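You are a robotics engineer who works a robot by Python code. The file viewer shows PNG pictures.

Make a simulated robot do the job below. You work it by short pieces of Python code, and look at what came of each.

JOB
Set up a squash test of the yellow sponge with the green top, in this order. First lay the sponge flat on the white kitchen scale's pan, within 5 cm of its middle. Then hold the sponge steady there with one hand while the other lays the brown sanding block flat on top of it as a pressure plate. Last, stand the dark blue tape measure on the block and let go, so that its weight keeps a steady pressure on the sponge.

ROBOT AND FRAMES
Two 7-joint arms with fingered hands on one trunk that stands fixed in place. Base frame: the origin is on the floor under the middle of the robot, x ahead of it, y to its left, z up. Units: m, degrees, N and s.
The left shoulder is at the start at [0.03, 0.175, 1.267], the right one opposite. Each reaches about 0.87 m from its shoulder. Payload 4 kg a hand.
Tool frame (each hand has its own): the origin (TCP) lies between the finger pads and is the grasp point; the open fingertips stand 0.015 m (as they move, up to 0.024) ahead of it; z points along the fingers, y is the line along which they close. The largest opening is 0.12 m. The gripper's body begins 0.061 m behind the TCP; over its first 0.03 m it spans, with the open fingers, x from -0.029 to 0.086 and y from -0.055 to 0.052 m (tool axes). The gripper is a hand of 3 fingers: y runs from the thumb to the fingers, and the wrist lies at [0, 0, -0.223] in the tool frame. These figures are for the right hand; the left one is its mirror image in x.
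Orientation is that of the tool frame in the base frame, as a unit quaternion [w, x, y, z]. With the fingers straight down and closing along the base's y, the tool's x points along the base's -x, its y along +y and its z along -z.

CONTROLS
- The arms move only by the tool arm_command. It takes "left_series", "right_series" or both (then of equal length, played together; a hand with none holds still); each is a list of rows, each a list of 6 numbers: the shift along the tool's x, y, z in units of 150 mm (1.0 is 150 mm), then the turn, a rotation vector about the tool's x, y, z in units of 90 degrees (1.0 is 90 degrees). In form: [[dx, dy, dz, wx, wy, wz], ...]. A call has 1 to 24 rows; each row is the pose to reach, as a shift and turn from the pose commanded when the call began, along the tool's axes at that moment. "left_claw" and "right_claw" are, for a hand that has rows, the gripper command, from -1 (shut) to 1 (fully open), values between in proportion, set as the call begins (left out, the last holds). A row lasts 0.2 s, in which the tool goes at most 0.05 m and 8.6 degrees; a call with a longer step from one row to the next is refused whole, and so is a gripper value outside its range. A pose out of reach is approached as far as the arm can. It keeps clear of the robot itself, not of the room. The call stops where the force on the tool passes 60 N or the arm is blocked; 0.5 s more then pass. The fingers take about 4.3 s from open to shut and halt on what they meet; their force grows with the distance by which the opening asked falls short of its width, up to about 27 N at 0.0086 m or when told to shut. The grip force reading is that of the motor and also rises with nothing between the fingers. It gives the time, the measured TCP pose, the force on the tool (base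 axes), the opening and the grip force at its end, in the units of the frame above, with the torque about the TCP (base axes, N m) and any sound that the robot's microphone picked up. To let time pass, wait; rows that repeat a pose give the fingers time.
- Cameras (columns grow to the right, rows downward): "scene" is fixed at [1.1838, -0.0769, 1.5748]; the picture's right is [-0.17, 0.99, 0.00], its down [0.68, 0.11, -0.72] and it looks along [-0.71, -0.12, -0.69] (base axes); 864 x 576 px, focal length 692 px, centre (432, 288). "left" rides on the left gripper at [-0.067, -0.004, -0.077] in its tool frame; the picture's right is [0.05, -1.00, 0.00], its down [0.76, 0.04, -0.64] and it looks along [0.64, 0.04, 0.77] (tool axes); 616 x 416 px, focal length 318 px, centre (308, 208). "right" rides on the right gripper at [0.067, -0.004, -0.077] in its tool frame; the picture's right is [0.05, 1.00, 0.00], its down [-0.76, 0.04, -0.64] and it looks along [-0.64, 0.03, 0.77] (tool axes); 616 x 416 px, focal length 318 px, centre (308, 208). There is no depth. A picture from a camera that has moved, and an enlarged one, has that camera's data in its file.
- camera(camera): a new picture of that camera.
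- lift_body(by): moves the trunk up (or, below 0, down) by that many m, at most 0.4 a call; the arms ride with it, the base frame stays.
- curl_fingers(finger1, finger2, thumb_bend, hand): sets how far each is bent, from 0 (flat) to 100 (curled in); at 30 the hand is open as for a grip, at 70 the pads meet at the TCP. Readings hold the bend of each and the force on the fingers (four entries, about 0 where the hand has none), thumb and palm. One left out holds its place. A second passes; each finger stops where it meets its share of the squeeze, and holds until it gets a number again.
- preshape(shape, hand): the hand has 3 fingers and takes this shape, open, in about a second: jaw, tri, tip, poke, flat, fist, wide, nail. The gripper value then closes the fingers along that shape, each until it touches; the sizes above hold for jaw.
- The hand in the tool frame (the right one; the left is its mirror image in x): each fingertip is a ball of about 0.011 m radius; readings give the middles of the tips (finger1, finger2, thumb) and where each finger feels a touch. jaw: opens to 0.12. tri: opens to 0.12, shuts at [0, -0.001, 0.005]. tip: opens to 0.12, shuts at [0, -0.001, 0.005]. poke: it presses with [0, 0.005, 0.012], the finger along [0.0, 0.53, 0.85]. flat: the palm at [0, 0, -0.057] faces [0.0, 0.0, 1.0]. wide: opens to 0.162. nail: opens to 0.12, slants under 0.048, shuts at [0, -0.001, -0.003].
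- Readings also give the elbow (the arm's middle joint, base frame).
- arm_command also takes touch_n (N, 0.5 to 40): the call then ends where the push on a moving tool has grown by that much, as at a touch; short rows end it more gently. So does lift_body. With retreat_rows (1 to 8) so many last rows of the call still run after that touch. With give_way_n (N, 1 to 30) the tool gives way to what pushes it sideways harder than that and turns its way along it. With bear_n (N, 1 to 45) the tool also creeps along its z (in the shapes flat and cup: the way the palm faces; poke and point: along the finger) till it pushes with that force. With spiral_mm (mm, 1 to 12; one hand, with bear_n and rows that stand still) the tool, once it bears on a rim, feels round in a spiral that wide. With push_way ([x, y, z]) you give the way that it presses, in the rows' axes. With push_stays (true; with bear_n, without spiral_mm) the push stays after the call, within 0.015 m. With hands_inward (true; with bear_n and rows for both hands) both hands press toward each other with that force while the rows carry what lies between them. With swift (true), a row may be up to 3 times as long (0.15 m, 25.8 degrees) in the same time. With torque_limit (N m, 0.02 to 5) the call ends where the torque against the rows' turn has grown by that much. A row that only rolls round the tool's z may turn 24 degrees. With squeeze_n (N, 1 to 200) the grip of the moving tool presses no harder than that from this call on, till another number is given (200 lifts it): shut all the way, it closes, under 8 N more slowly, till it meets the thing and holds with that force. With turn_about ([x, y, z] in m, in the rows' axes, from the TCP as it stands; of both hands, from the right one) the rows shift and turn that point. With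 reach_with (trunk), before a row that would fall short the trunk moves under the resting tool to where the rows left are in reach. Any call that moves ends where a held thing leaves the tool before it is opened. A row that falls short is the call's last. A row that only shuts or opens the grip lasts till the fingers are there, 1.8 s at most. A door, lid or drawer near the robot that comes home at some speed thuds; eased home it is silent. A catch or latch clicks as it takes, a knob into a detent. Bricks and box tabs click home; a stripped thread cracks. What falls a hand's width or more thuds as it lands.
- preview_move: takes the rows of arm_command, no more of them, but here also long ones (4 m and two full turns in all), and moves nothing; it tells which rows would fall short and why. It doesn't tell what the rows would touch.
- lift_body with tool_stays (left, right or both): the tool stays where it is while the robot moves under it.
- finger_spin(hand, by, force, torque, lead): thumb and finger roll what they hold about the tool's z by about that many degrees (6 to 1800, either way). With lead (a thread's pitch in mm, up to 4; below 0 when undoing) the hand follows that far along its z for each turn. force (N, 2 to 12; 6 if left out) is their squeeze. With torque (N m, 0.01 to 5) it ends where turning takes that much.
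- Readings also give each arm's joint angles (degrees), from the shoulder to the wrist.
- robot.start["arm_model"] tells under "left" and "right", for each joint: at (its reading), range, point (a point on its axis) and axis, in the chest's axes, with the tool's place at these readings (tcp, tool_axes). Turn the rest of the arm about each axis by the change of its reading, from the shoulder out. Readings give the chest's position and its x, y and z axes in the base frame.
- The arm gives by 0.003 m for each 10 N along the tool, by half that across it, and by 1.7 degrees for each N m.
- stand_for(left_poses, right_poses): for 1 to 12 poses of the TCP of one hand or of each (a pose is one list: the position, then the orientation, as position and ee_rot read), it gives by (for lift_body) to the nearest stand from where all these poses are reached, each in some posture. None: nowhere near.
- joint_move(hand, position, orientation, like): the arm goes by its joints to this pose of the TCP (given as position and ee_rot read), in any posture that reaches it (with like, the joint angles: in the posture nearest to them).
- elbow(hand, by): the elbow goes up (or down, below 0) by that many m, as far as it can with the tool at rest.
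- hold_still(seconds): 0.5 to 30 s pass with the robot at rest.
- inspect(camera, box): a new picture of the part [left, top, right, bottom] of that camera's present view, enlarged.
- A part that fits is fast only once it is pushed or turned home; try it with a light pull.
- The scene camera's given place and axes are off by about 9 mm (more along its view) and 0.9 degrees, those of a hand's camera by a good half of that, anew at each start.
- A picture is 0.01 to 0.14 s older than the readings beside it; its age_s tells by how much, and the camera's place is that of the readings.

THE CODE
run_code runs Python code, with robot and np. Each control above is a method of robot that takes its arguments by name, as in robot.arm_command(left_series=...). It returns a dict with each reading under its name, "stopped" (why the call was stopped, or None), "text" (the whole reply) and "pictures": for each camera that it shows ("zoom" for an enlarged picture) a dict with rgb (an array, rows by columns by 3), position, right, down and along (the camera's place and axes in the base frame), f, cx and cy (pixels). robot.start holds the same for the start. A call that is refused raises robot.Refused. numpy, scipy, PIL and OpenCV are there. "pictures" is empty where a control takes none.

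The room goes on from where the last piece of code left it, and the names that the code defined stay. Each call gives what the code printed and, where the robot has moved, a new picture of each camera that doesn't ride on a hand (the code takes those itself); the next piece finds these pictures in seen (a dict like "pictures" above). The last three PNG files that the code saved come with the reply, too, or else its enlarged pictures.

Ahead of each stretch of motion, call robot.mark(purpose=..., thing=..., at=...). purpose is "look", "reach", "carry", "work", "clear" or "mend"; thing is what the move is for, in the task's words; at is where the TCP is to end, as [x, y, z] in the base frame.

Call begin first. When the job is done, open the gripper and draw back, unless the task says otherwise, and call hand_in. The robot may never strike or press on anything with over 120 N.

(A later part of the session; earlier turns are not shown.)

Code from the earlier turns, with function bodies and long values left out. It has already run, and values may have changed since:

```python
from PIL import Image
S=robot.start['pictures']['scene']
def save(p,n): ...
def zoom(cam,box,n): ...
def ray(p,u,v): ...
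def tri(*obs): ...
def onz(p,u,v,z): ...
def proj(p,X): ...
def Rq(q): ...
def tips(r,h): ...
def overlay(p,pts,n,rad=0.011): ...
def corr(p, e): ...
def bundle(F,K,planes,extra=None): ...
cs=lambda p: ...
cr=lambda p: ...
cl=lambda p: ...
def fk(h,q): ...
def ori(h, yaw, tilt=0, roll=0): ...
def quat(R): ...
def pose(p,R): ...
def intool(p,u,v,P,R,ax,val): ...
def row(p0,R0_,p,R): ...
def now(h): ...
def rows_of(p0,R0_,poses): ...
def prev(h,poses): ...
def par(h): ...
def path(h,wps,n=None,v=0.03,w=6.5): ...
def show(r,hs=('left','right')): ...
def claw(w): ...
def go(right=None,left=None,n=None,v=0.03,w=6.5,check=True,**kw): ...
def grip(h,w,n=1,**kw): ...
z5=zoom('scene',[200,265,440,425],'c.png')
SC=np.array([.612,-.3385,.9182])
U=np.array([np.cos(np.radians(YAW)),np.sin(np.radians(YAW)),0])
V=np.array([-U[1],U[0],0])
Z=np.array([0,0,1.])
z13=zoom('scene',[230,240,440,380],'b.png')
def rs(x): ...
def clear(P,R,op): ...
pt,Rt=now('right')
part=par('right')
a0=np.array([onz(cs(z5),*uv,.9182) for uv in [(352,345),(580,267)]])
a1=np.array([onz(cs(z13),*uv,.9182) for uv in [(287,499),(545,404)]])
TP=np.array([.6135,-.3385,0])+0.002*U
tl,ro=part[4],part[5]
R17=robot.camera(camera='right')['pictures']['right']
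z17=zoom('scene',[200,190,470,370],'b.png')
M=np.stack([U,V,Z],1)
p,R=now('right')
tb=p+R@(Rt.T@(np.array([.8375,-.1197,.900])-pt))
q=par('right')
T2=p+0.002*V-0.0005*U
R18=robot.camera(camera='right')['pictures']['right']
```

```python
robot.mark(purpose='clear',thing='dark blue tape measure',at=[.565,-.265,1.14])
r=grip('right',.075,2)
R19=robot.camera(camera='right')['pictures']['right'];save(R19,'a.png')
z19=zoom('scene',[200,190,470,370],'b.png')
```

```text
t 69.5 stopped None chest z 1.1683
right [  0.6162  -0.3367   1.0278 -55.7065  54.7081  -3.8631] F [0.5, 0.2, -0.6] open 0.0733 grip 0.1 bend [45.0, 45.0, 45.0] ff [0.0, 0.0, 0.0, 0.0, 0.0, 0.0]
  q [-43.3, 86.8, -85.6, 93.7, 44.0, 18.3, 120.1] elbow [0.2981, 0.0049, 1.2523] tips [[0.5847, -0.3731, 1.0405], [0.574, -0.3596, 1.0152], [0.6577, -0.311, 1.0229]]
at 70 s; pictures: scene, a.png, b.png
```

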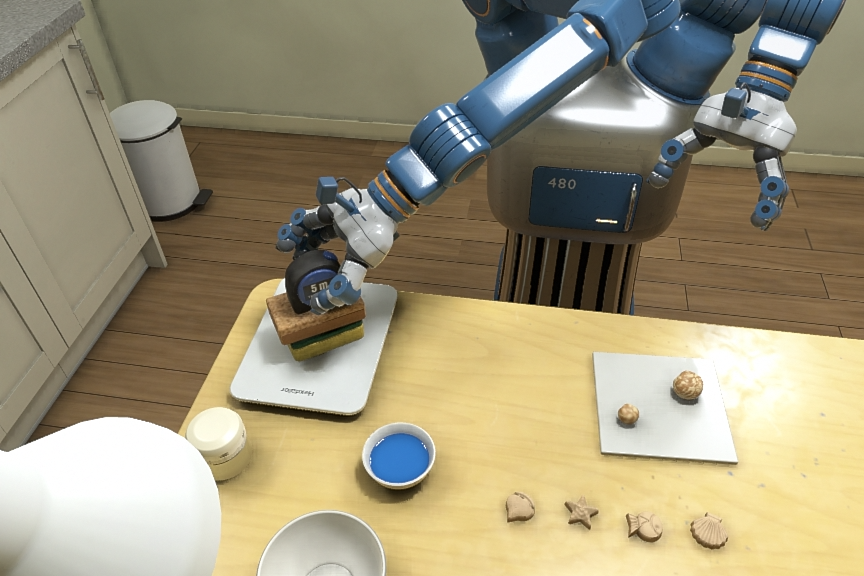

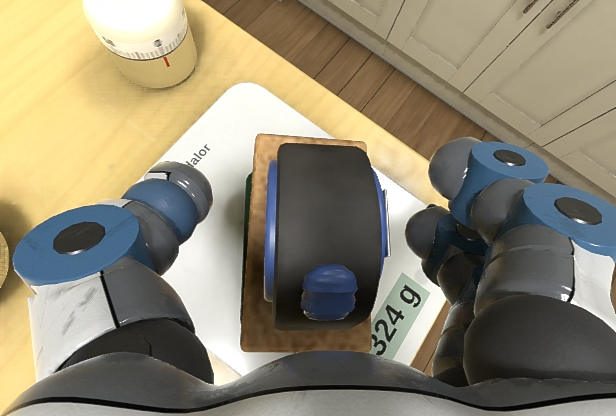

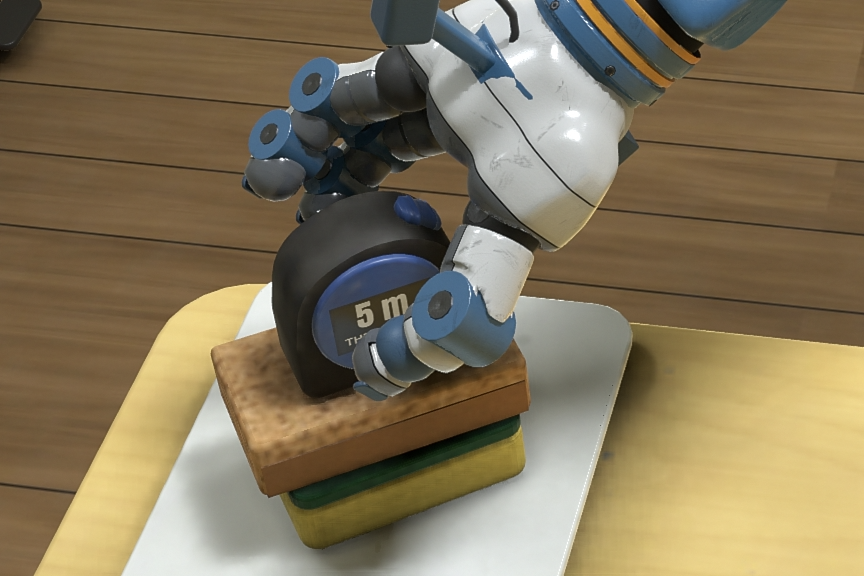

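```python
robot.mark(purpose='clear',thing='dark blue tape measure',at=[.52,-.29,1.16])
r=go(right=[[.592,-.302,1.085,-55,54,-3],[.52,-.29,1.16,-35,42,0]],n=11,right_claw=1.0)
za=zoom('scene',[200,220,470,400],'a.png')
r=robot.hold_still(seconds=2.0);show(r)
zb_=zoom('scene',[200,220,470,400],'a.png')
R20=robot.camera(camera='right')['pictures']['right'];save(R20,'b.png')
import cv2
g=lambda p:cv2.cvtColor(np.asarray(p['rgb']).astype(np.uint8),cv2.COLOR_RGB2GRAY).astype(np.float32)[100:460,200:540]
print('drift px',cv2.phaseCorrelate(g(za),g(zb_)))
S9=robot.camera(camera='scene')['pictures']['scene']
Image.fromarray((np.abs(S9['rgb'].astype(int)-S['rgb'].astype(int)).clip(0,85)*3).astype(np.uint8)).save('c.png')
```

```text
t 72.1 stopped None chest z 1.1683
right [  0.5207  -0.2913   1.1616 -35.0531  42.2844   0.0748] F [0.1, 0.5, -0.1] open 0.1197 grip 0.1 bend [29.0, 30.0, 30.0] ff [0.1, 0.1, 0.0, 0.0, 0.0, 0.0]
  q [-67.1, 46.0, -89.8, 115.8, 31.7, 17.4, 90.3] elbow [0.1561, -0.0603, 1.4544] tips [[0.4918, -0.3575, 1.1678], [0.4736, -0.3453, 1.148], [0.5637, -0.2338, 1.1598]]
t 74.1 stopped None chest z 1.1683
left [  0.4797   0.1211   1.0887 -29.9184  35.0767  -0.0289] F [0.1, 0.1, -0.7] open 0.105 grip 0.0 bend [35.0, 35.0, 35.0] ff [0.1, 0.1, 0.0, 0.1, 0.1, 0.0]
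  q [-0.9, 13.8, 4.0, 126.4, -21.0, 10.7, 78.8] elbow [0.1434, 0.2788, 1.4679] tips [[0.524, 0.1678, 1.0938], [0.5028, 0.18, 1.0764], [0.4492, 0.0648, 1.0859]]
right [  0.5209  -0.2915   1.1614 -35.1944  42.3042   0.0123] F [0.0, -0.7, -0.1] open 0.1197 grip 0.0 bend [29.0, 30.0, 28.0] ff [0.0, 0.0, 0.1, 0.0, 0.1, 0.0]
  q [-67.0, 46.1, -89.8, 115.8, 31.7, 17.5, 90.4] elbow [0.1558, -0.0617, 1.4544] tips [[0.4918, -0.3576, 1.1677], [0.4736, -0.3454, 1.1479], [0.5641, -0.2341, 1.1595]]
drift px ((-0.009470529174564035, 0.0028728144290539603), 0.9895637722368593)
at 74 s; pictures: scene, a.png, b.png, c.png
```

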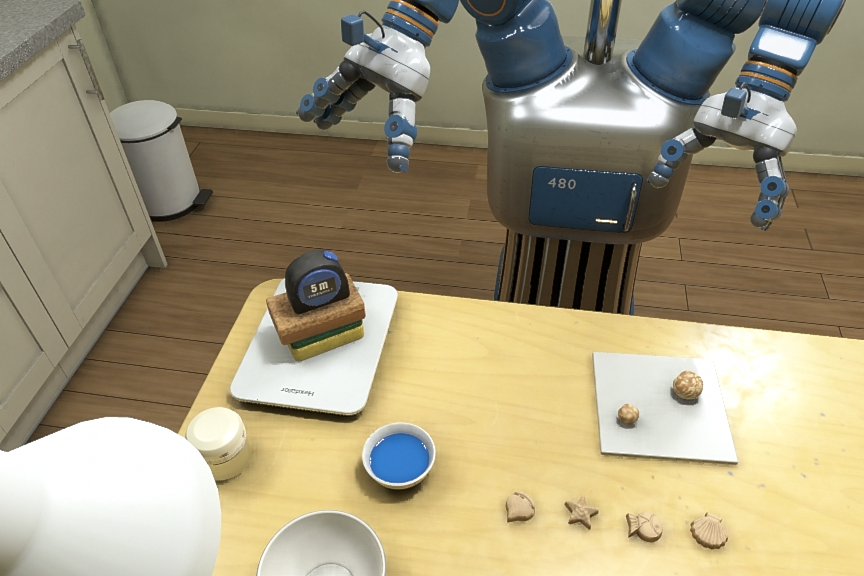

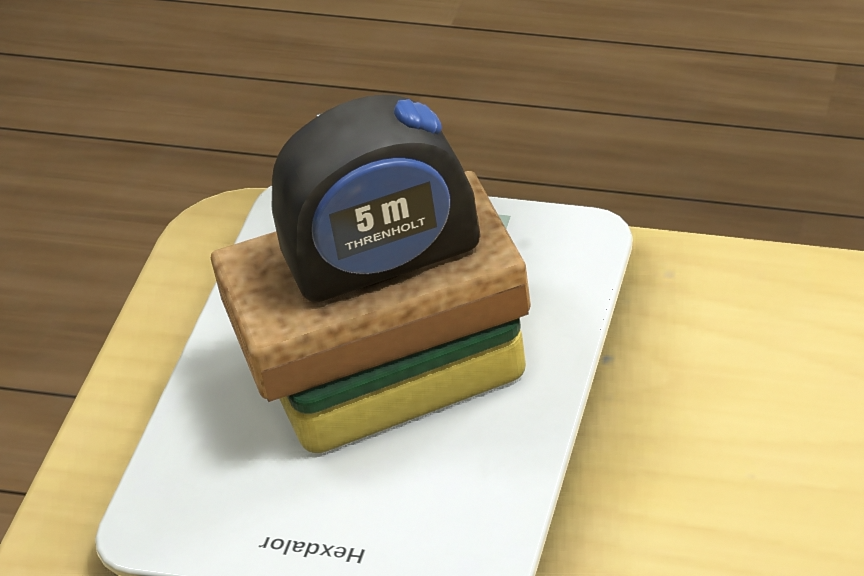

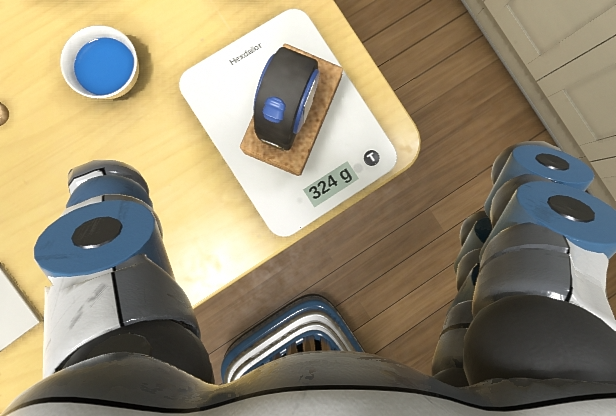

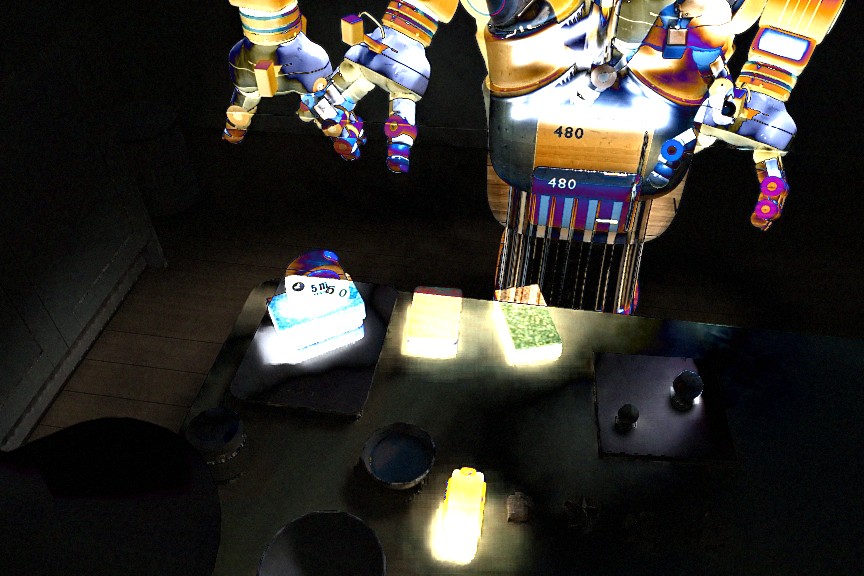

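Request:
hand_in()

```text
Handed in.
```

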